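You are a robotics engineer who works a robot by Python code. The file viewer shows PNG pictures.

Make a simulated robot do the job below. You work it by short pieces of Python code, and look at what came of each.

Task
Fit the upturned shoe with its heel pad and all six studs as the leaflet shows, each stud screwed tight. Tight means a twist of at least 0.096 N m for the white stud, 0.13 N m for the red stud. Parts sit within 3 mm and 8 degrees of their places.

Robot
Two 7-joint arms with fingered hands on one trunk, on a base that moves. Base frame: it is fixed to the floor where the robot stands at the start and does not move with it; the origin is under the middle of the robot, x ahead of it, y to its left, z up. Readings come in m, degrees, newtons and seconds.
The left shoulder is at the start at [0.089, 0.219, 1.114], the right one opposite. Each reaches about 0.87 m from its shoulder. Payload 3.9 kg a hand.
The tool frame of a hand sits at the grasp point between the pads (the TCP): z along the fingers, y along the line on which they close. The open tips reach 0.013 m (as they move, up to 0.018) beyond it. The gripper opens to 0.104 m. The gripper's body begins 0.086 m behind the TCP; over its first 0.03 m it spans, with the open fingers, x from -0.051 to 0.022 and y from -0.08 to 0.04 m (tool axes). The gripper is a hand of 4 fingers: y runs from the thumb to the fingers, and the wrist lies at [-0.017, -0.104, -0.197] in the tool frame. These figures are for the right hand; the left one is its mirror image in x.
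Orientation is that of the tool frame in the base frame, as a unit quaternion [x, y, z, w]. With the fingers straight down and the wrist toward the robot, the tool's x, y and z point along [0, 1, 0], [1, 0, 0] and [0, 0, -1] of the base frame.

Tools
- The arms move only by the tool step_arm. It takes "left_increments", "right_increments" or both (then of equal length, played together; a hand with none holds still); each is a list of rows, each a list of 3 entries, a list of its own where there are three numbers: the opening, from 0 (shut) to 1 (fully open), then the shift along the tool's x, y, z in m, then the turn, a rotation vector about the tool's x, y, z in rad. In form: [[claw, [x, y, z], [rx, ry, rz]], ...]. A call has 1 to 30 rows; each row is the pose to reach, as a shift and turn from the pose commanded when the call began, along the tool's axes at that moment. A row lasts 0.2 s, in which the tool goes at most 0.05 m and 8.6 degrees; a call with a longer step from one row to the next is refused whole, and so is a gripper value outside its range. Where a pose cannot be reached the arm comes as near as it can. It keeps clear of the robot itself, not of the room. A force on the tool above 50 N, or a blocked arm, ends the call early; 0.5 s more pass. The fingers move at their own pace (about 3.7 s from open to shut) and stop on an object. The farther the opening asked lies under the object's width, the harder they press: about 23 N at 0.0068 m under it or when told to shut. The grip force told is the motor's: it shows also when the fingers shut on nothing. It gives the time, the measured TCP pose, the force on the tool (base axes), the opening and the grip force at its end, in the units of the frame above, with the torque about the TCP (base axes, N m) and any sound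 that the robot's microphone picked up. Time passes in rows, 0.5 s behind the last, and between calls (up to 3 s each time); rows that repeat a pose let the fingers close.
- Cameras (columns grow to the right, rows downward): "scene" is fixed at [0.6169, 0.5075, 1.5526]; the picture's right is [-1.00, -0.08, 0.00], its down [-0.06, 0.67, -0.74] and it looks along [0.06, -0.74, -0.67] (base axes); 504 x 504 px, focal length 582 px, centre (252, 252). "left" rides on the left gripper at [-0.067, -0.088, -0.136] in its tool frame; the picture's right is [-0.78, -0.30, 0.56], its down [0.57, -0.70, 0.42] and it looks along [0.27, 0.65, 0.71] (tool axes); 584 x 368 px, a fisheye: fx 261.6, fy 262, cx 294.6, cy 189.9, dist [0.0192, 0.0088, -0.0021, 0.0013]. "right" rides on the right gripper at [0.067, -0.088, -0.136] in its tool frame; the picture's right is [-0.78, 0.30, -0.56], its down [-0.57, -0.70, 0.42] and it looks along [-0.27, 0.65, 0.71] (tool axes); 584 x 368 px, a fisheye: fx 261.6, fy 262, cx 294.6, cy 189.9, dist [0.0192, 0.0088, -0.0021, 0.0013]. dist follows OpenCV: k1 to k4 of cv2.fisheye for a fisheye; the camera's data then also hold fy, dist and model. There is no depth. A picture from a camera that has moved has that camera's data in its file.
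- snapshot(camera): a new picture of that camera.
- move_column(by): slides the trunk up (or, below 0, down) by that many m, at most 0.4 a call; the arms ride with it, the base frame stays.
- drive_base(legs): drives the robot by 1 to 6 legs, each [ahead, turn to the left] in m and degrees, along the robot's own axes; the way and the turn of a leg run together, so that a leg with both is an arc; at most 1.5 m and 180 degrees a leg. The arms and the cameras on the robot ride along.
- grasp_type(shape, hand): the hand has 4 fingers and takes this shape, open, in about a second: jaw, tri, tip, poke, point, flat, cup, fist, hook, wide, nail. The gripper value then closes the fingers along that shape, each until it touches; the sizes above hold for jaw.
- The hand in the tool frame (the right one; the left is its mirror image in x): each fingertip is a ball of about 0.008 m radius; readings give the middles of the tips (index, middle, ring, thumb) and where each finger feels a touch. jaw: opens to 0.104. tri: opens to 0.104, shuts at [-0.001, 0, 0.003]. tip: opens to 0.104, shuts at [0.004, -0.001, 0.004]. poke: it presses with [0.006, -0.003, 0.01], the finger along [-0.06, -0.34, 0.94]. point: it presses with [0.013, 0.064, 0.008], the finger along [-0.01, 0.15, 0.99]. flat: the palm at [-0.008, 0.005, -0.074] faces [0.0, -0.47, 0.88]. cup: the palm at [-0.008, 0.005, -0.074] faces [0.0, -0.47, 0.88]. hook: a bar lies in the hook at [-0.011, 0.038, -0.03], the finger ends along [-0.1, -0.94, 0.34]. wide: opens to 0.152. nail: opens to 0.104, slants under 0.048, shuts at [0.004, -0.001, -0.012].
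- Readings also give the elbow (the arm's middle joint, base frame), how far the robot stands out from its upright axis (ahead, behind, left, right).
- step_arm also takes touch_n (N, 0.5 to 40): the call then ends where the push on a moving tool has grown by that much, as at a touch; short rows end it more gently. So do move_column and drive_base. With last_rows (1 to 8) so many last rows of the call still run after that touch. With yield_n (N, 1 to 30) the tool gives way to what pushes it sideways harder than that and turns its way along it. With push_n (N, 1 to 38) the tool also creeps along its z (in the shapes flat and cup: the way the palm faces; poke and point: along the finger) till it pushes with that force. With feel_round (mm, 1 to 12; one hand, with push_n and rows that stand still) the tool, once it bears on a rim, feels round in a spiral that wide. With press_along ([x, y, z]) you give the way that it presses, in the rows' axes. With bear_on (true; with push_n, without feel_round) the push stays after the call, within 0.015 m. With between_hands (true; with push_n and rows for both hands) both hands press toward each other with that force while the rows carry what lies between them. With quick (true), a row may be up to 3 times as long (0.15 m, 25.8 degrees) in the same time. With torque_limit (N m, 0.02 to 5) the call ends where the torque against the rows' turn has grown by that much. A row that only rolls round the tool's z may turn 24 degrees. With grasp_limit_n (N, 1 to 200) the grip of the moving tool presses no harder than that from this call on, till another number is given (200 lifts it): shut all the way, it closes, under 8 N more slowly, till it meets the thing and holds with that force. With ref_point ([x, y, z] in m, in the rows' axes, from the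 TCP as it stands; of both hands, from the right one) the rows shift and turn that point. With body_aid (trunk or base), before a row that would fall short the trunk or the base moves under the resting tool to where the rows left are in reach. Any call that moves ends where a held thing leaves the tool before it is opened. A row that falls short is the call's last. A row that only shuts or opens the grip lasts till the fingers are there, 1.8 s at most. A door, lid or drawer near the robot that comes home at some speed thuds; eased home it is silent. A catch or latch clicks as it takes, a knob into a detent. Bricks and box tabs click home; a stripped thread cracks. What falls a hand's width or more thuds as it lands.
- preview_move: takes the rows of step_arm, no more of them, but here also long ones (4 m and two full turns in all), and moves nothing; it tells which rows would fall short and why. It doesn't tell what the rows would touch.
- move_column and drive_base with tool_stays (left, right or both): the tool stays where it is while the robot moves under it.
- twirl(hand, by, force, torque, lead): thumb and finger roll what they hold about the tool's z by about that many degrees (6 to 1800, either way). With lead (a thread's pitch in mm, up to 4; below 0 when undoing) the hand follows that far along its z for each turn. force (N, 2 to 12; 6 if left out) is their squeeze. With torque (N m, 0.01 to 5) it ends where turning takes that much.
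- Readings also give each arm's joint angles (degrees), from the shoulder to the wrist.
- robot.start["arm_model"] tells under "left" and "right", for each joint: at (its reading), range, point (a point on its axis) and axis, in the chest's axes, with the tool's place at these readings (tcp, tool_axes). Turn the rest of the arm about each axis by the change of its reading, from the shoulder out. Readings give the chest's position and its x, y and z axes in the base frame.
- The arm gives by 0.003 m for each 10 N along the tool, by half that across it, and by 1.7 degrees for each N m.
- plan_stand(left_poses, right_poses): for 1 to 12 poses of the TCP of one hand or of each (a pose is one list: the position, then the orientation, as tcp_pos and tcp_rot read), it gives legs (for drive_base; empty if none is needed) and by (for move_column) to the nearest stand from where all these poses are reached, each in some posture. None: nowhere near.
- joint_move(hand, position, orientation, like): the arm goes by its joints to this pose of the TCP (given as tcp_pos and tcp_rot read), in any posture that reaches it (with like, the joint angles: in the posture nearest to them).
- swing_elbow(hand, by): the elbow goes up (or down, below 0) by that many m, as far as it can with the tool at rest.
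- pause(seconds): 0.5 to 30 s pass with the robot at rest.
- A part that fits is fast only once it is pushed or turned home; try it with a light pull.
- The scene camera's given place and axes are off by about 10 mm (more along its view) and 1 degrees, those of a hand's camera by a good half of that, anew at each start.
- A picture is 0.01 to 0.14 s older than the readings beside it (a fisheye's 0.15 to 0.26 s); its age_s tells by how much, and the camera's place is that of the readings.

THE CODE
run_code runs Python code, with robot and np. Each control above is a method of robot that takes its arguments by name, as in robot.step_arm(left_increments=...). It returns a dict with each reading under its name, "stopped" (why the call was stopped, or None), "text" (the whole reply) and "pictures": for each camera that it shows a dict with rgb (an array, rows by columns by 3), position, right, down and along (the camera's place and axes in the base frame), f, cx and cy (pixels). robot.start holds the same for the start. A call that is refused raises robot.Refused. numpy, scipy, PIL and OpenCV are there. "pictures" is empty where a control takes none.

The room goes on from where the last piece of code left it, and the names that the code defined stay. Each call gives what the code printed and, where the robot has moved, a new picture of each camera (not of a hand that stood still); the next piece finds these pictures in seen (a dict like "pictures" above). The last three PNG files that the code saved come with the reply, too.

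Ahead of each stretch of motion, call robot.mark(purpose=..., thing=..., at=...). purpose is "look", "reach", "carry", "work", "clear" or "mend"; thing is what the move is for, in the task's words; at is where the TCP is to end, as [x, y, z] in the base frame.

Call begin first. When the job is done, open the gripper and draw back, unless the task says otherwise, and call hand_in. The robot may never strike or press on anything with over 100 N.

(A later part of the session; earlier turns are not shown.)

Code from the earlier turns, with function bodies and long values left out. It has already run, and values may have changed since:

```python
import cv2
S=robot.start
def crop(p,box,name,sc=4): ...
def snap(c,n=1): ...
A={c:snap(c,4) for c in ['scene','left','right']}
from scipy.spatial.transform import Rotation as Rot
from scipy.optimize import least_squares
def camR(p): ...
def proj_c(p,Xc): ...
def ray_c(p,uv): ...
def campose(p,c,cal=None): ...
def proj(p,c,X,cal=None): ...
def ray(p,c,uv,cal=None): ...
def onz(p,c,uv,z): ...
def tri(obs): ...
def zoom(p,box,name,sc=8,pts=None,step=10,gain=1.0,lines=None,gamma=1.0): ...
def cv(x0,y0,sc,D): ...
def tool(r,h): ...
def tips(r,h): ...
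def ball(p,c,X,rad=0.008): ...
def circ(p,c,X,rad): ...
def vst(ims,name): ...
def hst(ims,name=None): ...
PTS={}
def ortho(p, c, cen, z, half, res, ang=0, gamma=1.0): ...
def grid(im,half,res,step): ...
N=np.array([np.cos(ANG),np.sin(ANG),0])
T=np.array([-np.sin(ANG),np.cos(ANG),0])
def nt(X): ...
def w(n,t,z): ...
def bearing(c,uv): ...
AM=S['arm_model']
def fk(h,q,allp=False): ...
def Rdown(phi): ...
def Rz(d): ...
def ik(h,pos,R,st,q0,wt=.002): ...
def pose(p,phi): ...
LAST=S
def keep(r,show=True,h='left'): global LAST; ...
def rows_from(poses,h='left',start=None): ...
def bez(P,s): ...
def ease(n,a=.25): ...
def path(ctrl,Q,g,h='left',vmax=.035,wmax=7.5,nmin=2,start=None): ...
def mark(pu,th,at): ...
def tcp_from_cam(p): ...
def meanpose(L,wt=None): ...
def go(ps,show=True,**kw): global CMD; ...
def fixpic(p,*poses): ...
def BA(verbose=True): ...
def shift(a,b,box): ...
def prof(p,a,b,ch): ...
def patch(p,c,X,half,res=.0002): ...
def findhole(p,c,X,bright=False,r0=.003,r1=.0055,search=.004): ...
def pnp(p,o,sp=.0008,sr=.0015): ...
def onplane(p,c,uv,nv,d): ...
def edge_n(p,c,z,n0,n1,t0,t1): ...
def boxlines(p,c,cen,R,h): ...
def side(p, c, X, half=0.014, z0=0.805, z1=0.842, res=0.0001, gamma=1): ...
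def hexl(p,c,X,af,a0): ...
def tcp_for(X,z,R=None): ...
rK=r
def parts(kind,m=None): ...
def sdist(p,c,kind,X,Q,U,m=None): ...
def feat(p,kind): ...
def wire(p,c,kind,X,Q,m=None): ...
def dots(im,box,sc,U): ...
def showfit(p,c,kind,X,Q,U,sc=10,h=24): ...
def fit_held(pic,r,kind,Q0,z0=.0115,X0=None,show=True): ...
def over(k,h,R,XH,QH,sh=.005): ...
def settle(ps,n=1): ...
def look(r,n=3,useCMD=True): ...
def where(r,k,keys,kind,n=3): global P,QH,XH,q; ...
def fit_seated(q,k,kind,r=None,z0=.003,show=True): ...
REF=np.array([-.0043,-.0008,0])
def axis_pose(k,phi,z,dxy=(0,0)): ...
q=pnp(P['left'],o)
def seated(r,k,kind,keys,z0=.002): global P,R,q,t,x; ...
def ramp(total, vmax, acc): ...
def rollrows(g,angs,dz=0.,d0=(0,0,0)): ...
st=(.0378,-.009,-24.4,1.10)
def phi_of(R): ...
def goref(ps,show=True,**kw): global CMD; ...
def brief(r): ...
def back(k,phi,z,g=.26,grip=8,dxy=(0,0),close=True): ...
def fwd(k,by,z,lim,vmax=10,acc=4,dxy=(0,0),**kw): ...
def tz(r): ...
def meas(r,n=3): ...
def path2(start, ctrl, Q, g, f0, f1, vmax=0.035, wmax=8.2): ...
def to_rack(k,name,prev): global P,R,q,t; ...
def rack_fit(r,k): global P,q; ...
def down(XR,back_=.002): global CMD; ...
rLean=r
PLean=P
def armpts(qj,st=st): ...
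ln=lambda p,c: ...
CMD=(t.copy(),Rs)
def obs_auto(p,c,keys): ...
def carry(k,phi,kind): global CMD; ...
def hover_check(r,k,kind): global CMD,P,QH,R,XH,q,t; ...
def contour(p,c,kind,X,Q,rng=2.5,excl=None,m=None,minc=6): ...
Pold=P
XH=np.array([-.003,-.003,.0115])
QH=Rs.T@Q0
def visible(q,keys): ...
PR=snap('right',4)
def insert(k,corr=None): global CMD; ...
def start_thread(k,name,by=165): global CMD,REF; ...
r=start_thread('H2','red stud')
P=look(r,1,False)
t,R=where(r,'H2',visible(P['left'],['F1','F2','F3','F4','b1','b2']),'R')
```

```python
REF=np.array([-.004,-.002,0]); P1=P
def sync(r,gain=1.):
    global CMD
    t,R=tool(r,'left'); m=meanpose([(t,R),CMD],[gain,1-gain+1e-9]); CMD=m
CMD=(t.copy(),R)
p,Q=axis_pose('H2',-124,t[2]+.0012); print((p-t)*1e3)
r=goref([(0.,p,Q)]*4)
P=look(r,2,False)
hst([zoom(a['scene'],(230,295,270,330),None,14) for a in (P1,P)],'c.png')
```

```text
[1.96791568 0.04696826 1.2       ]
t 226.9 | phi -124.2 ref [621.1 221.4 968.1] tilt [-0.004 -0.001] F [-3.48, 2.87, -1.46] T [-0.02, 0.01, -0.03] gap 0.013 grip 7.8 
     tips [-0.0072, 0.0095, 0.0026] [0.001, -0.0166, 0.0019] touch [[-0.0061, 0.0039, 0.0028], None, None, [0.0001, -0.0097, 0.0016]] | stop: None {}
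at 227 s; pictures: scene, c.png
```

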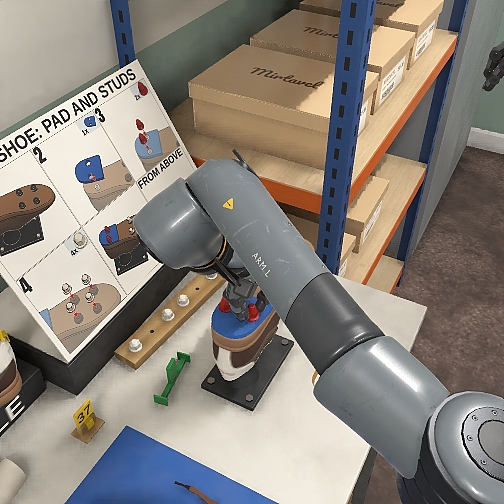

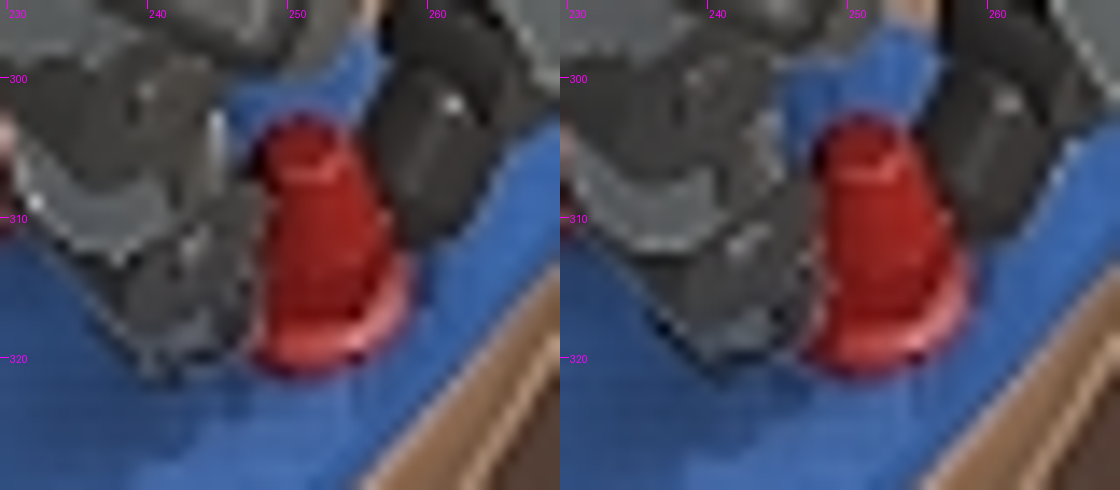

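```python
def short(r):
    t,R=tool(r,'left'); tc=r.get('left_touch') or [None]*4
    print('t',r['t'],'phi %.0f'%phi_of(R),'ref',(nt(t+R@REF)*1e3).round(1),'F',r['left_wrist_force'],'Tz',r['left_torque'][2],'grip',r['left_gripper_force'],'touch',[None if a is None else (np.array(a)*1e3).round(0).tolist() for a in tc],'|',r['stopped'],{k:v for k,v in r.items() if k not in S and not k.startswith(('left','right','stopped','cmd'))} or '')
def odd(r): return r['stopped'] or [k for k in r if k not in S and not k.startswith(('left','right','stopped','cmd'))]
def back(k,phi,z,g=.23,grip=8,lift=.003,close=True):
    p0=phi_of(CMD[1]); z0=CMD[0][2]; a=ramp(phi-p0,17,6); n=len(a)
    ps=[(g,*axis_pose(k,p0,max(z0,z+.001)))]+[(g,*axis_pose(k,p0+v,z+lift*min(1,(n-1-i)/2))) for i,v in enumerate(a)]
    if close: ps+=[(g,*axis_pose(k,phi,z)),(0.,*axis_pose(k,phi,z))]
    r=goref(ps,show=False,grasp_limit_n=grip); short(r); return r
def fwd(k,by,z,lim,vmax=10,acc=4,**kw):
    p0=phi_of(CMD[1]); z0=CMD[0][2]
    r=goref([(0.,*axis_pose(k,p0-v,z0+(z-z0)*v/by)) for v in ramp(by,vmax,acc)],show=False,torque_limit=lim,**kw); short(r); return r
def run_in(k,z,n,phi=50,by=180,zmin=.9646,lim=.08,lift=.003):
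    for i in range(n):
        r=back(k,phi,z,lift=lift)
        if odd(r) or r['left_gripper_force']<3: return r,z
        sync(r,.3); z=max(zmin,z-.00045*by/180)
        r=fwd(k,by,z,lim,vmax=11)
        if odd(r): return r,z
    return r,z
r,zc=run_in('H2',.9668,4)
seated(r,'H2','R',['b1','b2'])
```

```text
t 233.1 phi 50 ref [623.5 221.1 966.2] F [0.9, 0.0, 1.8] Tz 0.03 grip 5.5 touch [[-8.0, 6.0, 7.0], None, None, [-1.0, -9.0, 4.0]] | None 
t 237.4 phi -130 ref [622.  220.2 966.4] F [-1.5, 2.6, -0.8] Tz 0.01 grip 7.6 touch [[-8.0, 4.0, 5.0], None, None, [-1.0, -10.0, 3.0]] | None 
t 241.8 phi 50 ref [622.1 219.8 966.3] F [0.2, -1.2, 0.0] Tz 0.0 grip 7.5 touch [[-8.0, 7.0, 6.0], None, None, [-1.0, -8.0, 3.0]] | None 
t 246.1 phi -130 ref [622.4 223.1 966.7] F [-1.8, 1.8, 0.7] Tz 0.03 grip 8.0 touch [[-7.0, 7.0, 5.0], None, None, [-1.0, -8.0, 3.0]] | None 
t 250.8 phi 50 ref [623.8 219.9 965.1] F [0.7, -1.3, 0.1] Tz 0.01 grip 8.1 touch [[-6.0, 6.0, 5.0], None, None, [-1.0, -9.0, 4.0]] | None 
t 255.0 phi -130 ref [621.8 223.4 966. ] F [-2.1, 0.6, 1.2] Tz 0.03 grip 8.1 touch [[-7.0, 6.0, 5.0], None, None, [-2.0, -8.0, 3.0]] | None 
t 259.6 phi 50 ref [622.4 221.8 965.2] F [-1.2, -2.0, -0.8] Tz 0.03 grip 7.7 touch [[-6.0, 7.0, 5.0], None, None, [-0.0, -9.0, 3.0]] | None 
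t 263.8 phi -130 ref [624.  223.2 965.4] F [1.0, 0.3, 1.9] Tz 0.04 grip 8.3 touch [[-7.0, 6.0, 4.0], None, None, [-2.0, -11.0, 6.0]] | None 
b1 [ 2.5 -0.9] 103 ; b2 [-1.7  1.3] 78 ; 
pnp [-0.68  0.18  0.03] [-0.01  0.03  0.25] res px [ 1.2 -1.1 -1.3  1.3]
tcp-cmd [0.5 0.4 0.5]
H2 seated fit mm [-0.16  0.15  3.06 44.12] cost 0.161 66
stud in tool [-4.1 -1.4 11.4]
at 264 s; pictures: scene, left, a.png
```

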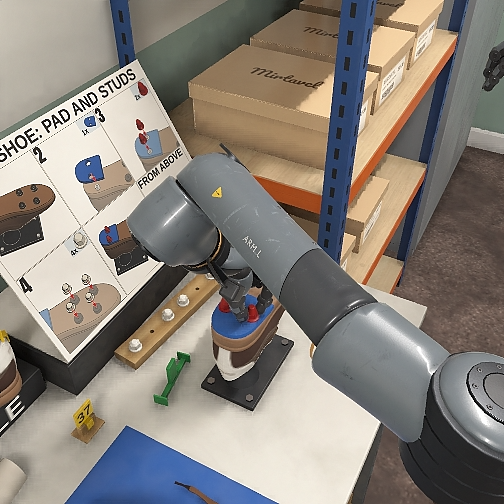

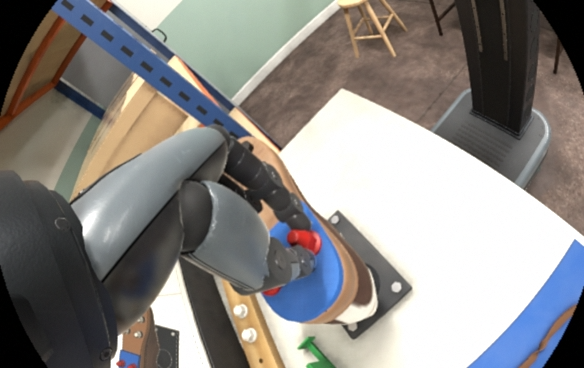

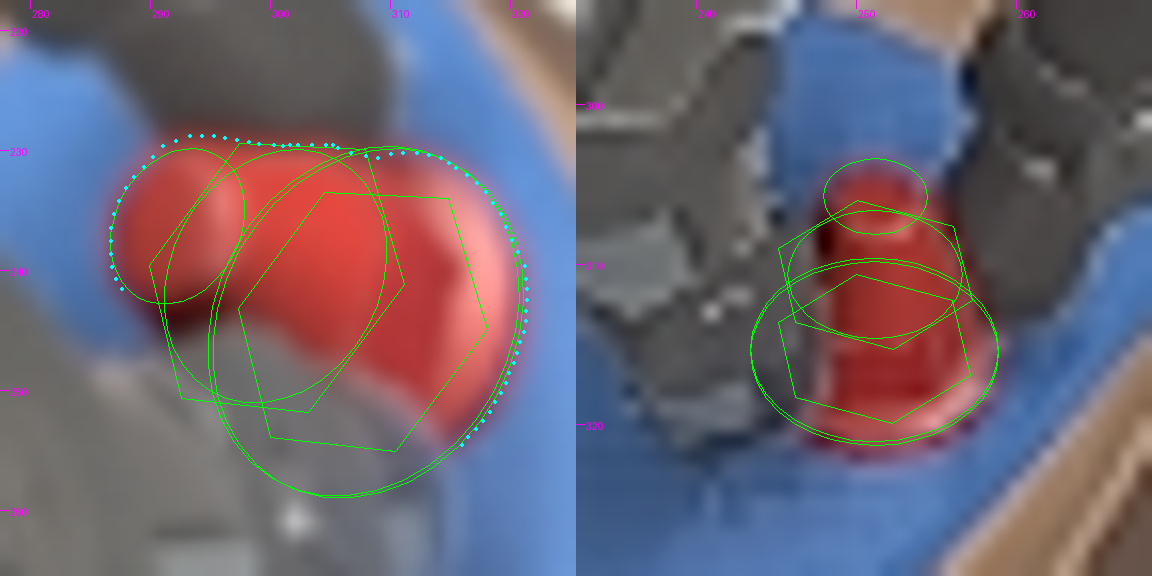

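```python
r,zc=run_in('H2',.9652,4,zmin=.9648)
seated(r,'H2','R',['b1','b2'])
grid(ortho(q,'left',PTS['H2'],.9535,.014,.00005,0,gamma=.8),.014,.00005,.005).save('b.png')
```

```text
t 268.4 phi 50 ref [622.9 221.8 963.6] F [-0.1, -3.1, 1.4] Tz 0.03 grip 8.1 touch [[-6.0, 4.0, 3.0], None, None, [-1.0, -11.0, 4.0]] | None 
t 272.7 phi -130 ref [621.1 222.7 965.4] F [-3.2, -0.1, 0.1] Tz 0.05 grip 8.1 touch [[-8.0, 8.0, 6.0], None, None, [-1.0, -9.0, 3.0]] | None 
t 277.6 phi 50 ref [622.7 222.6 965.1] F [-0.3, 0.3, 0.3] Tz 0.03 grip 8.3 touch [[-6.0, 4.0, 4.0], None, None, [-2.0, -9.0, 4.0]] | None 
t 281.8 phi -130 ref [623. 221. 966.] F [-2.8, 0.5, -0.2] Tz 0.03 grip 8.2 touch [[-8.0, 6.0, 6.0], None, None, [-2.0, -10.0, 2.0]] | None 
t 286.4 phi 50 ref [623.7 221.8 964.7] F [0.3, -0.8, -1.0] Tz 0.05 grip 3.6 touch [[-6.0, 4.0, 3.0], None, None, [-1.0, -11.0, 2.0]] | None 
t 291.5 phi -130 ref [623.4 222.2 966.2] F [1.0, -4.1, 0.9] Tz 0.07 grip 8.0 touch [[-6.0, 5.0, 4.0], None, None, [-0.0, -9.0, 3.0]] | None 
t 296.0 phi 50 ref [622.  221.4 965.2] F [-0.6, -0.5, -0.6] Tz 0.03 grip 8.2 touch [[-7.0, 6.0, 4.0], None, None, [1.0, -9.0, 3.0]] | None 
t 300.6 phi -130 ref [623.5 221.3 965.2] F [1.6, -2.1, 0.9] Tz 0.05 grip 8.5 touch [[-6.0, 6.0, 4.0], None, None, [-1.0, -8.0, 2.0]] | None 
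b1 [ 1.3 -0.3] 105 ; b2 [-1.5  1.1] 84 ; 
pnp [-0.14 -0.11  0.04] [-0.01  0.01  0.17] res px [ 0.7 -0.7 -0.9  0.9]
tcp-cmd [ 0.7 -1.1  0.8]
H2 seated fit mm [ -0.15   0.31   2.4  -15.71] cost 0.091 75
stud in tool [-5.3 -2.4 12.2]
at 301 s; pictures: scene, a.png, b.png
```

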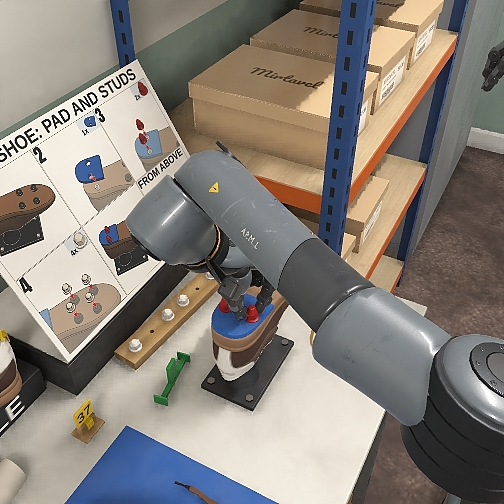

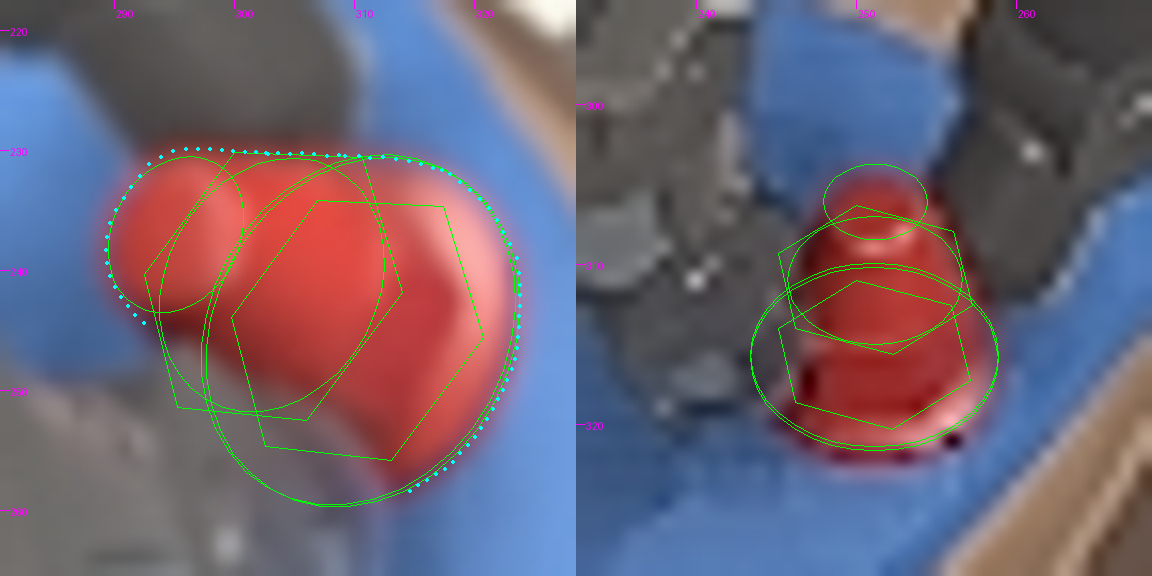

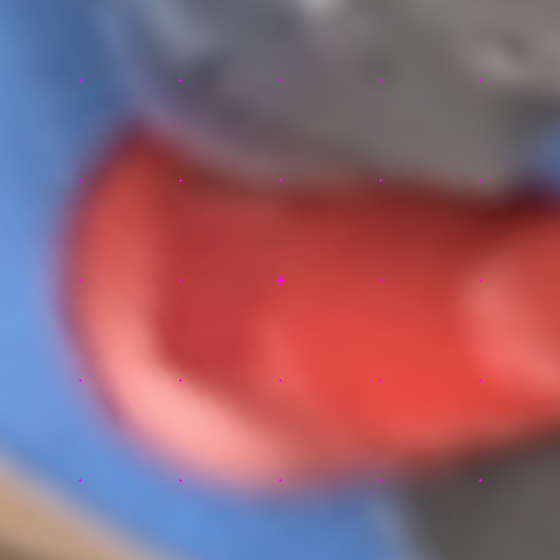

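```python
q1=q
r=goref([(0.,*axis_pose('H2',phi_of(CMD[1]),.964))]*3,grasp_limit_n=19)
T0=meas(r,2)
if T0<.165:
    r=fwd('H2',18,.964,max(.03,.175-T0),vmax=2,acc=2); T0=meas(r,3)
seated(r,'H2','R',['b1','b2'])
hst([grid(ortho(a,'left',PTS['H2'],.9535,.014,.00005,0,gamma=.8),.014,.00005,.005) for a in (q1,q)],'b.png')
```

```text
t 301.2 | phi -130.0 ref [623.1 221.7 964.7] tilt [-0.003 -0.001] F [2.24, -2.52, 0.42] T [-0.04, 0.02, 0.07] gap 0.0102 grip 19.0 
     tips [-0.0083, 0.0104, 0.0042] [0.0021, -0.0126, 0.0018] touch [[-0.0064, 0.0063, 0.0046], None, None, [-0.0005, -0.0082, 0.0021]] | stop: None {}
   torque about stud [0.075 0.064 0.024] mean 0.054 grip 19.1
t 305.5 phi -148 ref [625.1 221.  965.5] F [4.7, -5.0, 3.4] Tz 0.18 grip 19.5 touch [[-7.0, 6.0, 4.0], None, None, [-2.0, -9.0, 3.0]] | None 
   torque about stud [0.199 0.17  0.161 0.129] mean 0.165 grip 18.8
b1 [-0.1  0.1] 119 ; b2 [-0.9  1.9] 11 x; 
pnp [ 0.08 -0.08  0.01] [-0. -0. -0.] res px [-0.  0.]
tcp-cmd [ 1.4 -1.6  1.4]
H2 seated fit mm [-0.3   0.72  2.03 23.79] cost 0.147 69
stud in tool [-6.1 -1.7 12.3]
at 307 s; pictures: scene, left, a.png, b.png
```

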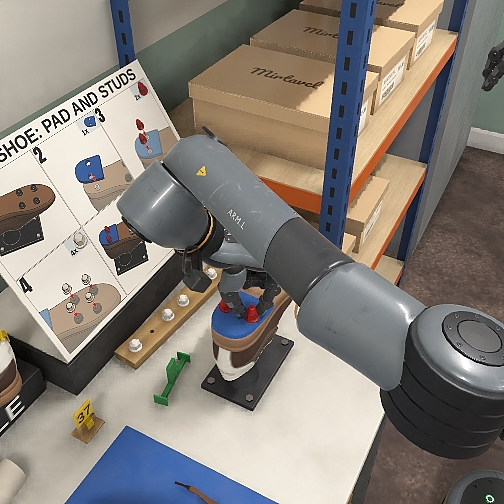

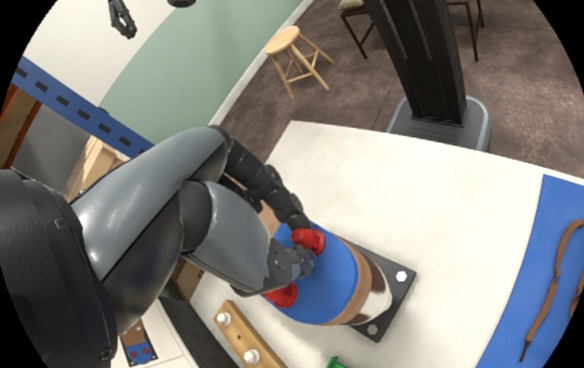

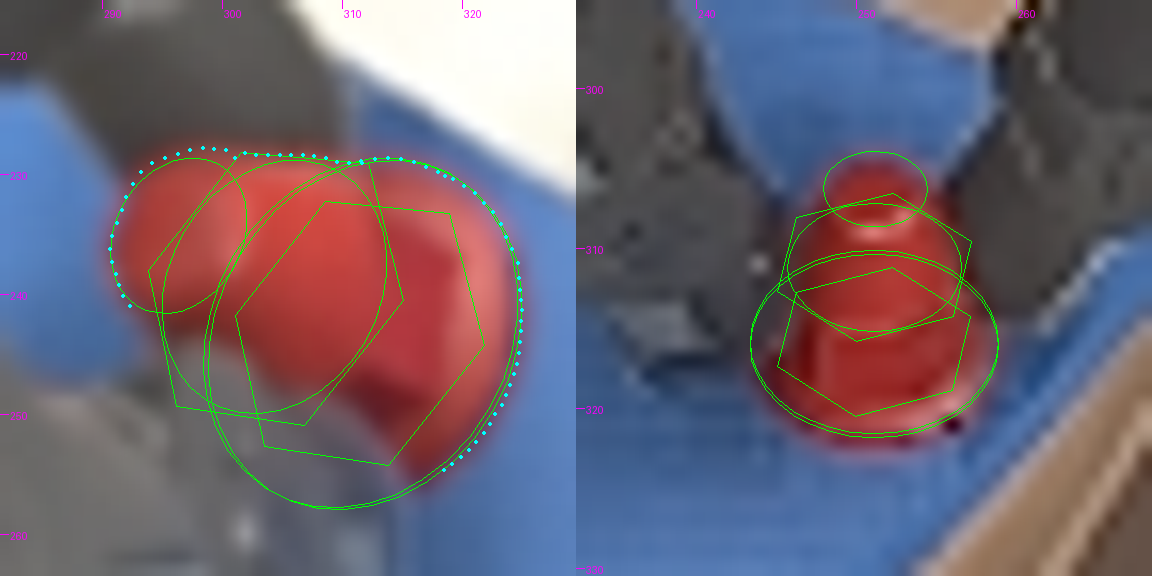

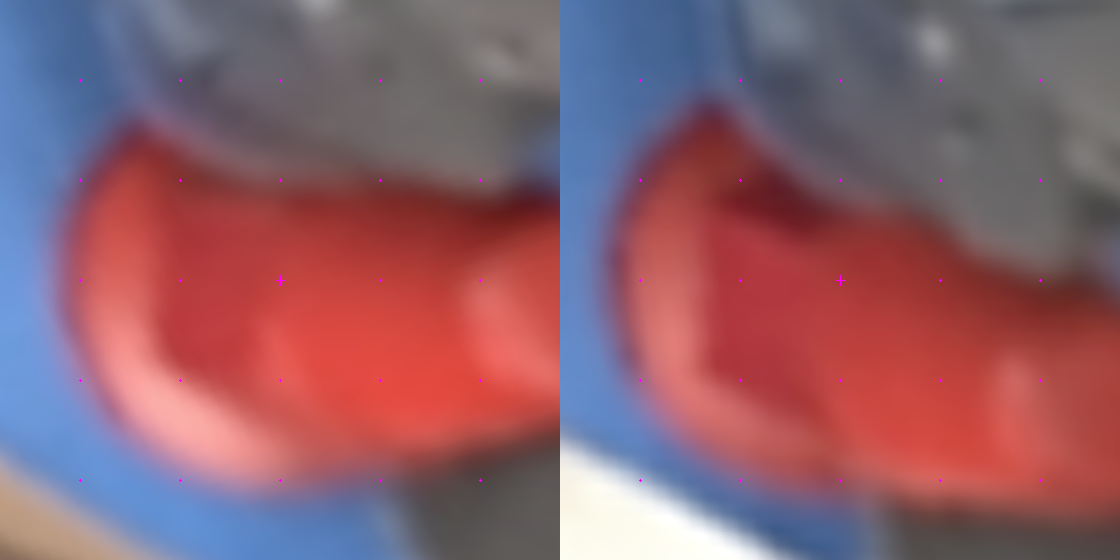

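```python
qo=pnp(Pold['left'],obs_auto(Pold['left'],'left',['H2','F2','F3']))
for k,uv in cv(270,110,3,dict(W1=(480,108),W2=(632,189),W3=(715,237),W4=(886,343))).items(): print(k,nt(onz(qo,'left',uv,.820)).round(4))
for k,uv in cv(270,110,3,dict(R1=(555,150),R2=(799,291))).items(): print(k,nt(onz(qo,'left',uv,.8148)).round(4))
def tshift(a,b,uv,h=7):
    u,v=np.round(uv).astype(int); f=lambda p,m:cv2.resize(p['rgb'][v-h-m:v+h+m,u-h-m:u+h+m].min(-1).astype(np.float32),None,fx=8,fy=8,interpolation=cv2.INTER_CUBIC)
    s=cv2.matchTemplate(f(b,9),f(a,0),cv2.TM_CCOEFF_NORMED); i=np.unravel_index(s.argmax(),s.shape); return np.array([i[1],i[0]])/8-9,s.max()
W0={k:PTS[k].copy() for k in ['W1','W2','W3','W4']}
def rack_update(pic,keys):
    for k in keys:
        uv=proj(A['scene'],'scene',W0[k]-[0,0,.008])[0]; d,c=tshift(A['scene'],pic,uv); X=onz(A['scene'],'scene',uv+d,W0[k][2]-.008)+[0,0,.008]
        print(k,nt(X).round(4),round(float(c),2))
        if c>.75: PTS[k]=X
rack_update(Pold['scene'],W0)
def armcloud(qj,st):
    ps,ax=armpts(qj,st); W=ps[5]; a=ax[5]; e=ax[4]/np.linalg.norm(ax[4]); b=np.cross(a,e)
    th=np.linspace(0,2*np.pi,24,endpoint=False); ring=np.outer(np.cos(th),e)+np.outer(np.sin(th),b); ring2=np.outer(np.cos(th),a)+np.outer(np.sin(th),b)
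    C=[W+s*a+.042*ring for s in np.linspace(-.035,.042,6)]+[W+s*a+rr*ring for s,rr in [(.055,.038),(.07,.034),(.078,.022)]]
    for d in np.linspace(.01,.17,14):
        f=d/.17; C.append(W+d*e+(.06*(1-f))*a+np.outer(np.cos(th),a)*(.02+.02*f)+np.outer(np.sin(th),b)*.038)
    for d in np.linspace(.18,.3,5): C.append(W+d*e+.05*ring2)
    return np.concatenate(C)
def clearance(C,studs):
    Cn=np.c_[C@N,C@T,C[:,2]]
    def box(lo,hi): d=np.maximum(np.array(lo)-Cn,Cn-np.array(hi)); return np.where((d<0).all(1),d.max(1),np.linalg.norm(np.maximum(d,0),axis=1)).min()
    out={'sole':box((.598,.03,.8),(.687,.15,.945)),'toe':box((.62,.01,.8),(.665,.05,.945)),'pad':box((.608,.184,.8),(.677,.26,.951))}
    for k in ['H1','H2','F1','F2','F3','F4']:
        c=nt(PTS[k]); h=0 if k not in studs else (.021 if k[0]=='H' else .014); rr=.01 if h==0 else .006
        out[k]=box((c[0]-rr,c[1]-rr,.9),(c[0]+rr,c[1]+rr,.951+h))
    k=min(out,key=out.get); return round(float(out[k]),3),k
print(clearance(armcloud(rLean['left_joint angles'],st),['H1']),clearance(armcloud(rK['left_joint angles'],st),[]))
C=armcloud(rLean['left_joint angles'],st)
dots(zoom(PLean['scene'],(150,170,400,400),None,4,gamma=.8),(150,170,400,400),4,proj(PLean['scene'],'scene',C)).save('a.png')
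```

```text
H2 [-2.5 -0.7] 166 ; F2 [-2.9  0.3] 53 ; F3 [-2.9  0.5] 44 ; 
pnp [ 2.53 -0.16  0.7 ] [ 0.03 -0.03  0.13] res px [-0.5  0.1 -0.1 -0.   0.6 -0.3]
W1 [0.8122 0.2553 0.82  ]
W2 [0.8031 0.1763 0.82  ]
W3 [0.7987 0.1366 0.82  ]
W4 [0.7911 0.057  0.82  ]
R1 [0.8088 0.2159 0.8148]
R2 [0.7961 0.0966 0.8148]
W1 [0.8127 0.2546 0.8281] 0.92
W2 [0.8047 0.1757 0.8281] 0.93
W3 [0.8003 0.1356 0.8281] 0.94
W4 [0.7924 0.0564 0.8281] 0.92
(0.0, 'F2') (0.003, 'pad')
at 307 s; pictures: a.png
```

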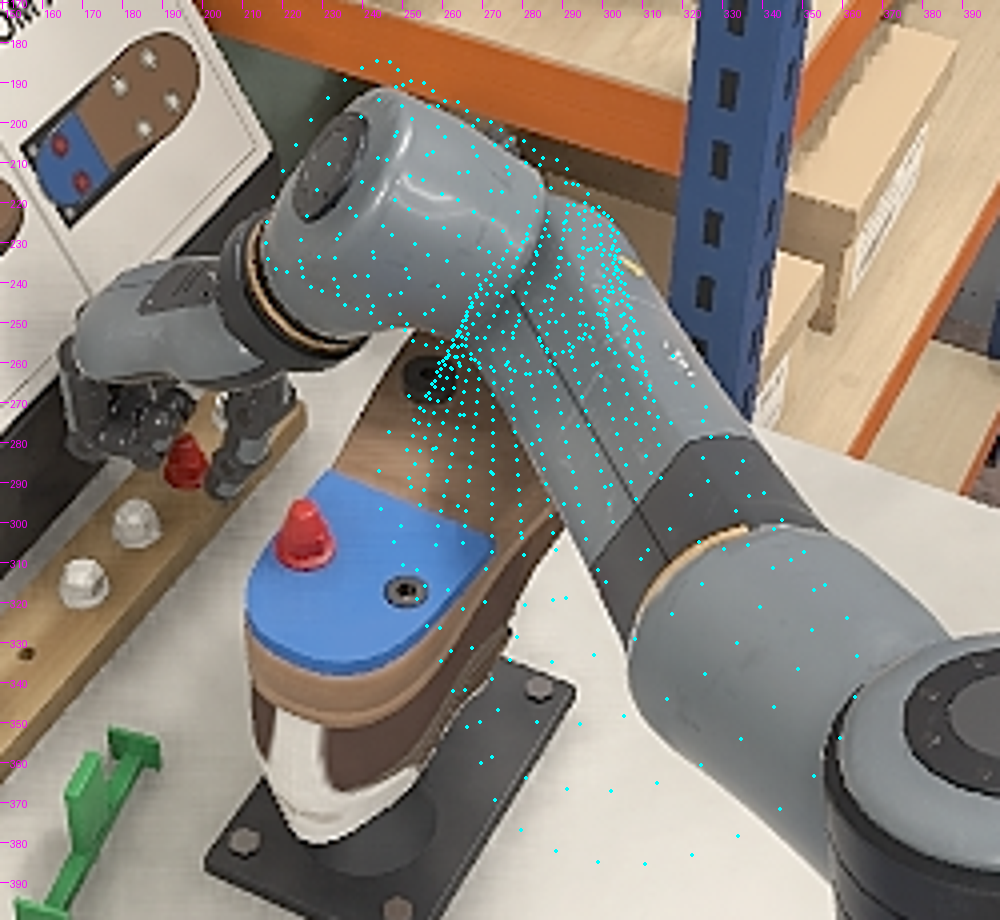

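```python
def armcloud(qj,st):
    ps,ax=armpts(qj,st); W=ps[5]; a=ax[5]; e=ax[4]; b=np.cross(a,e); off=(ps[4]-W)@a
    th=np.linspace(0,2*np.pi,24,endpoint=False); ring=np.outer(np.cos(th),e)+np.outer(np.sin(th),b); ring2=np.outer(np.cos(th),a)+np.outer(np.sin(th),b)
    C=[W+s*a+.041*ring for s in np.linspace(-.03,.04,6)]+[W+s*a+rr*ring for s,rr in [(.05,.038),(.065,.036),(.076,.026)]]
    sq=lambda v:np.sign(v)*np.abs(v)**.6
    for d in np.linspace(.01,.19,14):
        f=d/.19; C.append(W+d*e+off*a+np.outer(sq(np.cos(th)),a)*(.02+.012*f)+np.outer(sq(np.sin(th)),b)*.037)
    for d in np.linspace(.2,.3,5): C.append(W+d*e+off*a+.047*ring2)
    h=ax[6]; u=np.cross(h,a); u/=np.linalg.norm(u); ring3=np.outer(np.cos(th),a)+np.outer(np.sin(th),u)
    for d in np.linspace(0,.075,6): C.append(W-d*h+.037*ring3)
    return np.concatenate(C)
print(clearance(armcloud(rLean['left_joint angles'],st),['H1']),clearance(armcloud(rK['left_joint angles'],st),[]))
C=armcloud(rLean['left_joint angles'],st)
dots(zoom(PLean['scene'],(150,170,400,400),None,4,gamma=.8),(150,170,400,400),4,proj(PLean['scene'],'scene',C)).save('a.png')
def ik_el(pos,R,st,q0,ez=None):
    C=Rz(st[2]); c=np.array([st[0],st[1],st[3]]); p=C.T@(pos-c); Rt=C.T@R; rg=np.array(AM['left']['range']); rg=rg.copy(); rg[3,0]=22; mid=rg.mean(1); hw=(rg[:,1]-rg[:,0])/2
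    def f(q):
        a,B=fk('left',q); return np.r_[a-p,.3*Rot.from_matrix(B@Rt.T).as_rotvec(),.003*(q-mid)/hw]
    s=least_squares(f,np.clip(q0,rg[:,0]+1,rg[:,1]-1),bounds=(rg[:,0],rg[:,1]),max_nfev=80); return s.x,np.linalg.norm(s.fun[:6])
def Rpick(rel,tilt=0): return Rot.from_rotvec(np.radians(-tilt)*T).as_matrix()@Rdown(-23.9+rel)
qq,e=ik_el(tool(rK,'left')[0],tool(rK,'left')[1],st,np.array(rK['left_joint angles'])); print(qq.round(0),rK['left_joint angles'])
for s_ in [st,(st[0],st[1],-24.4,1.24),(.12,-.046,-24.4,1.1),(.12,-.046,-24.4,1.25),(.12,-.046,-24.4,1.33),(st[0],st[1],-60,1.25),(st[0],st[1],-60,1.33),(.07,-.04,-60,1.33)]:
    print(s_)
    for k,rel,studs in [('W1',3,[]),('W1',70,[]),('W2',70,['F4']),('W3',70,['F3','F4']),('W3',3,['F3','F4']),('W4',16,['F1','F3','F4'])]:
        Q=Rpick(rel); qq,e=ik_el(tcp_for(PTS[k],.825,Q),Q,s_,np.array([60,40,-70,70,40,-60,60+rel*.7]))
        print('  ',k,rel,qq.round(0),round(e,3),clearance(armcloud(qq,s_),['H1','H2']+studs))
```

```text
(-0.0, 'F3') (0.001, 'pad')
[ 52.  39. -46.  73.  34. -63.  47.] [57.5, 44.5, -56.8, 74.6, 40.6, -59.4, 53.3]
(0.0378, -0.009, -24.4, 1.1)
   W1 3 [ 56.  40. -45.  65.  43. -61.  36.] 0.0 (-0.003, 'H1')
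   W1 70 [ 76.  21. -70.  31.  45. -84. 100.] 0.0 (0.017, 'sole')
   W2 70 [ 81.  13. -83.  27.  58. -85. 105.] 0.0 (0.013, 'F2')
   W3 70 [  87.    7. -105.   22.   80.  -82.  108.] 0.003 (0.016, 'F4')
   W3 3 [ 59.  32. -51.  68.  37. -66.  49.] 0.0 (0.003, 'F3')
   W4 16 [ 65.  20. -57.  60.  30. -74.  68.] 0.0 (-0.001, 'F4')
(0.0378, -0.009, -24.4, 1.24)
   W1 3 [ 53.  29. -52.  43.  41. -42.  34.] 0.0 (-0.0, 'H1')
   W1 70 [  75.   13. -121.   22.   88.  -62.  109.] 0.023 (0.022, 'sole')
   W2 70 [  77.    6. -121.   22.   88.  -66.  114.] 0.027 (0.018, 'F2')
   W3 70 [  78.    3. -121.   22.   88.  -68.  117.] 0.031 (0.017, 'sole')
   W3 3 [ 54.  21. -57.  47.  31. -48.  50.] 0.0 (0.009, 'F3')
   W4 16 [ 62.  10. -69.  37.  30. -54.  73.] 0.0 (0.008, 'F4')
(0.12, -0.046, -24.4, 1.1)
   W1 3 [ 41.  52. -40.  94.  39. -68.  46.] 0.0 (-0.003, 'H1')
   W1 70 [  52.   34.  -46.   76.   23. -107.  104.] 0.0 (-0.013, 'pad')
   W2 70 [  56.   26.  -50.   74.   24. -111.  111.] 0.0 (-0.005, 'pad')
   W3 70 [  58.   21.  -51.   71.   23. -112.  113.] 0.0 (-0.008, 'sole')
   W3 3 [ 47.  42. -48.  96.  31. -75.  58.] 0.0 (-0.002, 'H2')
   W4 16 [ 52.  28. -53.  89.  22. -88.  74.] 0.0 (-0.006, 'sole')
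(0.12, -0.046, -24.4, 1.25)
   W1 3 [ 34.  42. -46.  78.  27. -51.  47.] 0.0 (0.0, 'H1')
   W1 70 [ 46.  24. -51.  57.  16. -88. 109.] 0.0 (0.011, 'H2')
   W2 70 [ 50.  17. -56.  55.  19. -92. 115.] 0.0 (0.015, 'F2')
   W3 70 [ 53.  13. -60.  52.  22. -93. 118.] 0.0 (0.017, 'sole')
   W3 3 [ 38.  32. -52.  79.  18. -59.  59.] 0.0 (0.009, 'F3')
   W4 16 [ 43.  20. -57.  72.  10. -70.  77.] 0.0 (-0.004, 'F4')
(0.12, -0.046, -24.4, 1.33)
   W1 3 [ 33.  33. -48.  62.  23. -40.  47.] 0.0 (0.002, 'H1')
   W1 70 [ 51.  18. -67.  37.  27. -73. 115.] 0.0 (0.024, 'sole')
   W2 70 [ 56.  10. -77.  33.  35. -75. 121.] 0.0 (0.021, 'F2')
   W3 70 [ 61.   4. -92.  27.  50. -73. 124.] 0.0 (0.023, 'sole')
   W3 3 [ 36.  24. -54.  63.  12. -47.  60.] 0.0 (0.01, 'F1')
   W4 16 [ 42.  13. -61.  55.   7. -58.  81.] 0.0 (0.003, 'F4')
(0.0378, -0.009, -60, 1.25)
   W1 3 [ -7.  64.  -8.  80.  38. -42.  47.] 0.0 (0.002, 'H1')
   W1 70 [ 14.  54. -18.  67.  22. -85. 107.] 0.0 (0.018, 'H2')
   W2 70 [ 20.  52. -26.  70.  23. -91. 115.] 0.0 (0.015, 'F2')
   W3 70 [ 23.  47. -26.  69.  19. -95. 115.] 0.0 (0.012, 'F4')
   W3 3 [  2.  58. -16.  87.  25. -53.  60.] 0.0 (0.01, 'F1')
   W4 16 [ 12.  49. -23.  85.  14. -69.  76.] 0.0 (-0.003, 'F4')
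(0.0378, -0.009, -60, 1.33)
   W1 3 [  0.  54. -14.  65.  33. -34.  44.] 0.0 (0.001, 'H1')
   W1 70 [ 20.  50. -31.  50.  25. -73. 112.] 0.0 (0.025, 'sole')
   W2 70 [ 24.  44. -32.  52.  20. -80. 116.] 0.0 (0.019, 'F2')
   W3 70 [ 27.  41. -35.  52.  20. -82. 119.] 0.0 (0.019, 'sole')
   W3 3 [  5.  49. -20.  72.  18. -44.  59.] 0.0 (0.01, 'F1')
   W4 16 [ 14.  42. -28.  71.   8. -58.  80.] 0.0 (0.003, 'F4')
(0.07, -0.04, -60, 1.33)
   W1 3 [-11.  55.  -9.  76.  29. -34.  49.] 0.0 (0.003, 'H1')
   W1 70 [  8.  52. -23.  66.  21. -77. 115.] 0.0 (0.024, 'sole')
   W2 70 [ 13.  47. -27.  68.  18. -84. 119.] 0.0 (0.019, 'F2')
   W3 70 [ 15.  42. -26.  67.  14. -88. 120.] 0.0 (0.018, 'sole')
   W3 3 [ -5.  50. -17.  83.  15. -45.  63.] 0.0 (0.009, 'F1')
   W4 16 [  6.  46. -28.  82.   7. -60.  85.] 0.0 (0.003, 'F4')
at 307 s; pictures: a.png
```

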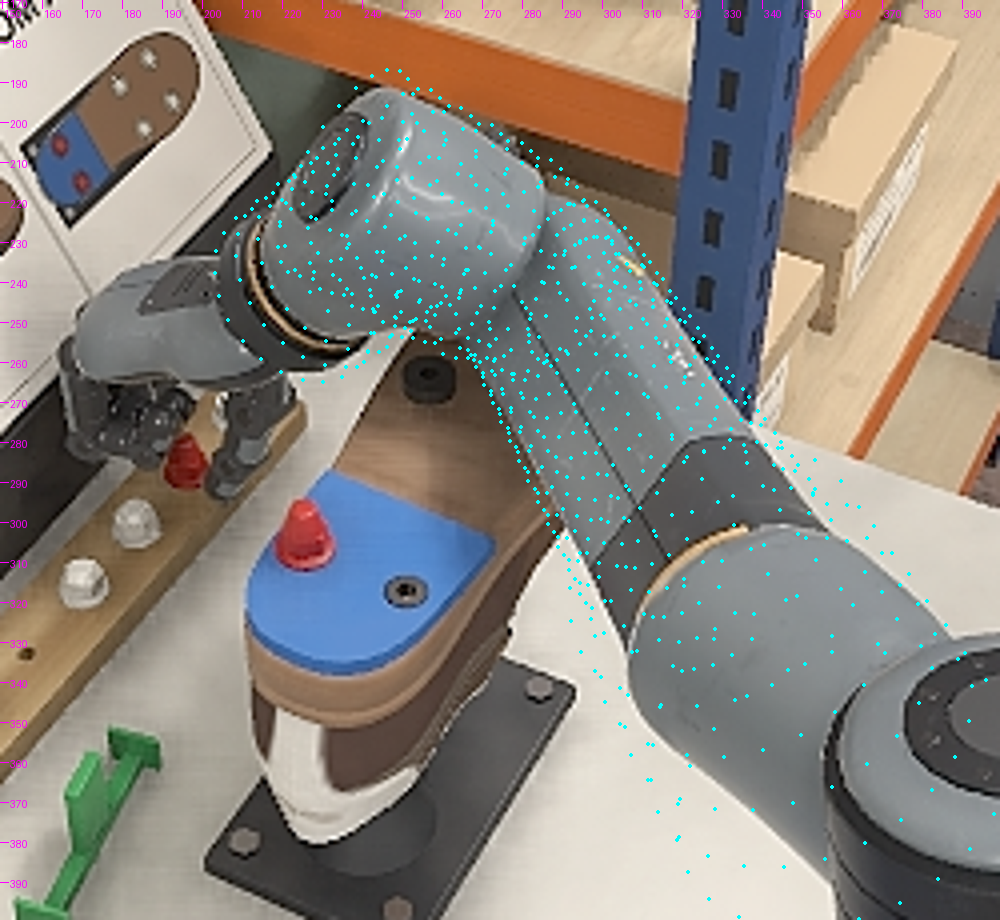

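```python
def shelf(C):
    d=np.c_[np.maximum(.608-C@N,0),np.maximum(C@T+.088,0)]; return round(float(np.linalg.norm(d,axis=1).min()),3)
sph=np.random.default_rng(0).normal(size=(60,3)); sph/=np.linalg.norm(sph,axis=1)[:,None]
def full(qq,s_,p,Q): return np.r_[armcloud(qq,s_),p+Q@np.array([-.070,-.096,-.145])+.017*sph]
for fw,zt in [(.05,1.22),(.09,1.30),(.11,1.34)]:
    s_=(st[0]+fw*N[0],st[1]+fw*N[1],-24.4,zt); print(fw,zt)
    for k,rel,studs in [('W4',0,[]),('W4',10,[]),('W4',25,[]),('W3',70,['F3']),('W3',85,['F3']),('W2',70,['F3','F4']),('W2',85,['F3','F4']),('W1',70,['F2','F3','F4']),('W1',85,['F2','F3','F4'])]:
        Q=Rpick(rel); p=tcp_for(PTS[k],.8255,Q); qq,e=ik_el(p,Q,s_,np.array([60,40,-70,70,40,-60,60+rel*.7])); C=full(qq,s_,p,Q)
        print('  ',k,rel,qq.round(0),round(e,3),clearance(C,['H1','H2']+studs),shelf(C))
    for k in ['F1','F2','F3','F4']:
        out=[]
        for phi in (40,20,0,-24,-80,-150,-170):
            p,Q=axis_pose(k,phi,.965); qq,e=ik_el(p,Q,s_,np.array([50,60,-50,100,60,-80,phi+70])); out.append((phi,round(float(e),3),int(qq[3]),int(qq[5]),shelf(full(qq,s_,p,Q))))
        print('  ',k,out)
```

```text
0.05 1.22
   W4 0 [ 49.  23. -57.  68.  22. -60.  59.] 0.0 (0.011, 'F4') 0.063
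   W4 10 [ 50.  20. -58.  66.  18. -65.  69.] 0.0 (0.009, 'F4') 0.048
   W4 25 [ 52.  16. -59.  61.  16. -73.  83.] 0.0 (0.011, 'toe') 0.029
   W3 70 [ 65.  10. -69.  38.  35. -87. 116.] 0.0 (0.018, 'sole') 0.069
   W3 85 [  78.    2. -112.   22.   86.  -82.  127.] 0.009 (0.031, 'sole') 0.059
   W2 70 [ 61.  15. -64.  42.  30. -87. 113.] 0.0 (0.017, 'F2') 0.107
   W2 85 [  77.    6. -110.   22.   83.  -81.  124.] 0.004 (0.034, 'F2') 0.096
   W1 70 [ 57.  22. -58.  45.  26. -84. 107.] 0.0 (0.021, 'H2') 0.184
   W1 85 [ 71.  15. -89.  26.  61. -81. 119.] 0.001 (0.036, 'F1') 0.172
   F1 [(40, 0.0, 104, -114, 0.08), (20, 0.0, 106, -114, 0.081), (0, 0.0, 112, -102, 0.095), (-24, 0.0, 118, -83, 0.134), (-80, 0.0, 110, -58, 0.236), (-150, 0.0, 75, -97, 0.211), (-170, 0.0, 66, -109, 0.183)]
   F2 [(40, 0.0, 99, -114, 0.03), (20, 0.0, 103, -114, 0.031), (0, 0.0, 108, -104, 0.046), (-24, 0.0, 114, -86, 0.086), (-80, 0.0, 109, -58, 0.187), (-150, 0.0, 73, -95, 0.161), (-170, 0.0, 63, -107, 0.134)]
   F3 [(40, 0.0, 116, -114, 0.08), (20, 0.0, 120, -114, 0.082), (0, 0.0, 121, -107, 0.106), (-24, 0.0, 127, -87, 0.15), (-80, 0.0, 121, -57, 0.236), (-150, 0.0, 91, -92, 0.211), (-170, 0.0, 84, -103, 0.187)]
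   F4 [(40, 0.0, 111, -114, 0.03), (20, 0.0, 116, -114, 0.035), (0, 0.0, 117, -110, 0.062), (-24, 0.0, 124, -91, 0.109), (-80, 0.0, 120, -57, 0.187), (-150, 0.0, 90, -89, 0.161), (-170, 0.0, 82, -101, 0.139)]
0.09 1.3
   W4 0 [ 40.  20. -59.  66.  12. -54.  63.] 0.0 (0.01, 'F2') 0.063
   W4 10 [ 41.  17. -59.  64.   9. -60.  74.] 0.0 (0.011, 'F4') 0.048
   W4 25 [ 44.  13. -61.  59.   8. -68.  88.] 0.0 (0.012, 'sole') 0.029
   W3 70 [ 56.   9. -70.  39.  29. -83. 121.] 0.0 (0.021, 'sole') 0.072
   W3 85 [  71.   -1. -116.   22.   84.  -77.  133.] 0.006 (0.035, 'sole') 0.06
   W2 70 [ 52.  13. -65.  43.  24. -83. 118.] 0.0 (0.02, 'F2') 0.11
   W2 85 [ 67.   5. -99.  24.  67. -79. 130.] 0.001 (0.037, 'sole') 0.097
   W1 70 [ 48.  21. -58.  46.  20. -80. 112.] 0.0 (0.024, 'sole') 0.186
   W1 85 [ 59.  15. -76.  31.  43. -80. 124.] 0.0 (0.039, 'sole') 0.173
   F1 [(40, 0.0, 106, -114, 0.08), (20, 0.0, 106, -108, 0.081), (0, 0.0, 113, -96, 0.095), (-24, 0.0, 118, -78, 0.134), (-80, 0.0, 114, -49, 0.236), (-150, 0.0, 83, -88, 0.211), (-170, 0.0, 76, -99, 0.183)]
   F2 [(40, 0.0, 101, -114, 0.03), (20, 0.0, 101, -111, 0.031), (0, 0.0, 108, -99, 0.046), (-24, 0.0, 115, -82, 0.086), (-80, 0.0, 113, -50, 0.187), (-150, 0.0, 82, -86, 0.161), (-170, 0.0, 73, -98, 0.134)]
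   F3 [(40, 0.0, 117, -114, 0.08), (20, 0.0, 115, -112, 0.082), (0, 0.0, 121, -99, 0.106), (-24, 0.0, 127, -81, 0.15), (-80, 0.0, 124, -47, 0.236), (-150, 0.0, 98, -83, 0.211), (-170, 0.0, 91, -94, 0.186)]
   F4 [(40, 0.0, 112, -114, 0.03), (20, 0.0, 114, -114, 0.035), (0, 0.0, 116, -103, 0.062), (-24, 0.0, 123, -86, 0.109), (-80, 0.0, 123, -50, 0.187), (-150, 0.0, 96, -81, 0.161), (-170, 0.0, 89, -92, 0.139)]
0.11 1.34
   W4 0 [ 36.  18. -59.  63.   7. -50.  66.] 0.0 (0.009, 'F2') 0.063
   W4 10 [ 37.  15. -60.  61.   4. -56.  76.] 0.0 (0.012, 'F4') 0.048
   W4 25 [ 40.  12. -62.  56.   4. -65.  91.] 0.0 (0.013, 'sole') 0.029
   W3 70 [ 53.   7. -74.  37.  29. -80. 124.] 0.0 (0.023, 'sole') 0.073
   W3 85 [  67.   -2. -120.   22.   85.  -74.  136.] 0.007 (0.037, 'sole') 0.062
   W2 70 [ 49.  12. -67.  41.  23. -80. 121.] 0.0 (0.021, 'F2') 0.112
   W2 85 [  65.    3. -111.   23.   76.  -74.  133.] 0.002 (0.038, 'sole') 0.098
   W1 70 [ 45.  19. -60.  44.  19. -76. 115.] 0.0 (0.025, 'sole') 0.187
   W1 85 [ 56.  14. -82.  29.  46. -76. 128.] 0.0 (0.042, 'sole') 0.174
   F1 [(40, 0.0, 104, -114, 0.08), (20, 0.0, 106, -105, 0.081), (0, 0.0, 112, -92, 0.095), (-24, 0.0, 117, -74, 0.134), (-80, 0.0, 114, -44, 0.237), (-150, 0.0, 86, -84, 0.211), (-170, 0.0, 79, -95, 0.182)]
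   F2 [(40, 0.0, 100, -114, 0.03), (20, 0.0, 100, -107, 0.031), (0, 0.0, 107, -95, 0.046), (-24, 0.0, 114, -79, 0.086), (-80, 0.0, 113, -46, 0.187), (-150, 0.0, 84, -82, 0.161), (-170, 0.0, 76, -93, 0.134)]
   F3 [(40, 0.0, 116, -114, 0.08), (20, 0.0, 112, -106, 0.082), (0, 0.0, 119, -94, 0.106), (-24, 0.0, 125, -77, 0.15), (-80, 0.0, 124, -43, 0.236), (-150, 0.0, 99, -79, 0.211), (-170, 0.0, 93, -90, 0.185)]
   F4 [(40, 0.0, 111, -114, 0.03), (20, 0.0, 108, -110, 0.035), (0, 0.0, 114, -98, 0.062), (-24, 0.0, 121, -82, 0.109), (-80, 0.0, 122, -46, 0.187), (-150, 0.0, 98, -77, 0.161), (-170, 0.0, 91, -88, 0.138)]
at 307 s; pictures: none, as the robot has not moved
```

```python
p,Q=CMD
mark('clear','red stud',p+[0,0,.04])
r=go([(.24,p+[0,0,z],Q) for z in (.0005,.002,.01,.025,.037,.04)],show=False); brief(r)
mark('reach','white stud',tcp_for(PTS['W4'],.8255,Rpick(10)))
r=keep(robot.move_column(by=.17,tool_stays='left'),False); brief(r)
if not odd(r):
    r=keep(robot.drive_base(legs=[[.08,0]]),False); brief(r)
print(r['text'])
```

```text
t 310.2 | phi -147.8 ref [ 623.5  223.2 1004.8] tilt [-0.001 -0.006] F [-0.5, -0.4, -0.3] T [0.02, 0.03, 0.0] gap 0.0245 grip 0.1 
     tips [-0.0077, 0.0185, 0.0041] [-0.0002, -0.0215, 0.0022] touch None | stop: None {}
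t 313.5 | phi -147.8 ref [ 621.4  222.4 1002.7] tilt [-0.001 -0.006] F [0.0, 0.1, -0.2] T [0.04, 0.02, 0.04] gap 0.0243 grip 0.0 
     tips [-0.0077, 0.0185, 0.0041] [-0.0004, -0.0218, 0.0031] touch None | stop: None {}
t 315.2 | phi -147.6 ref [ 704.6  221.5 1002.1] tilt [-0.001 -0.002] F [0.5, -1.2, 0.0] T [-0.01, 0.03, -0.01] gap 0.0243 grip 0.0 
     tips [-0.0077, 0.0185, 0.0041] [-0.0004, -0.0218, 0.0031] touch None | stop: None {}
t: 315.2
left_tcp_pos: [0.7344, -0.0874, 1.0021]
left_tcp_rot: [0.876, -0.482, 0.0, 0.001]
left_wrist_force: [0.5, -1.2, 0.0]
left_torque: [-0.01, 0.03, -0.01]
left_finger_gap: 0.0243
left_gripper_force: 0.0
left_shape: tip
left_fingertips: [[-0.0077, 0.0185, 0.0041], [0.0111, -0.0042, -0.046], [0.0305, -0.007, -0.0548], [-0.0004, -0.0218, 0.0031]]
left_joint angles: [79.3, 56.2, -82.1, 69.5, 134.2, -84.7, -100.3]
left_elbow: [0.5687, 0.1714, 1.294]
right_tcp_pos: [0.3281, -0.4153, 1.3097]
right_tcp_rot: [0.84, 0.542, -0.002, -0.003]
right_wrist_force: [0.7, 0.5, 0.4]
right_torque: [-0.02, 0.03, 0.02]
right_finger_gap: 0.1037
right_gripper_force: 0.1
right_shape: jaw
right_fingertips: [[0.0114, 0.0598, 0.003], [-0.011, 0.0594, 0.0041], [-0.0348, 0.0603, -0.0002], [-0.0001, -0.0597, 0.0007]]
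right_joint angles: [19.4, 88.7, 35.2, 126.5, -82.9, 105.9, -138.4]
right_elbow: [0.0139, -0.557, 1.2958]
trunk travel left (down, up): [-0.724, 0.216]
robot x, y, heading: [0.1144, -0.0388, -24.4]
stands out: [0.712, 0.238, 0.455, 0.579]
chest position: [0.1135, -0.0425, 1.2714]
chest axes: [[0.9114, -0.4115, -0.0029], [0.4115, 0.9114, -0.0001], [0.0027, -0.0011, 1.0]]
at 315 s; pictures: scene, right, left
```

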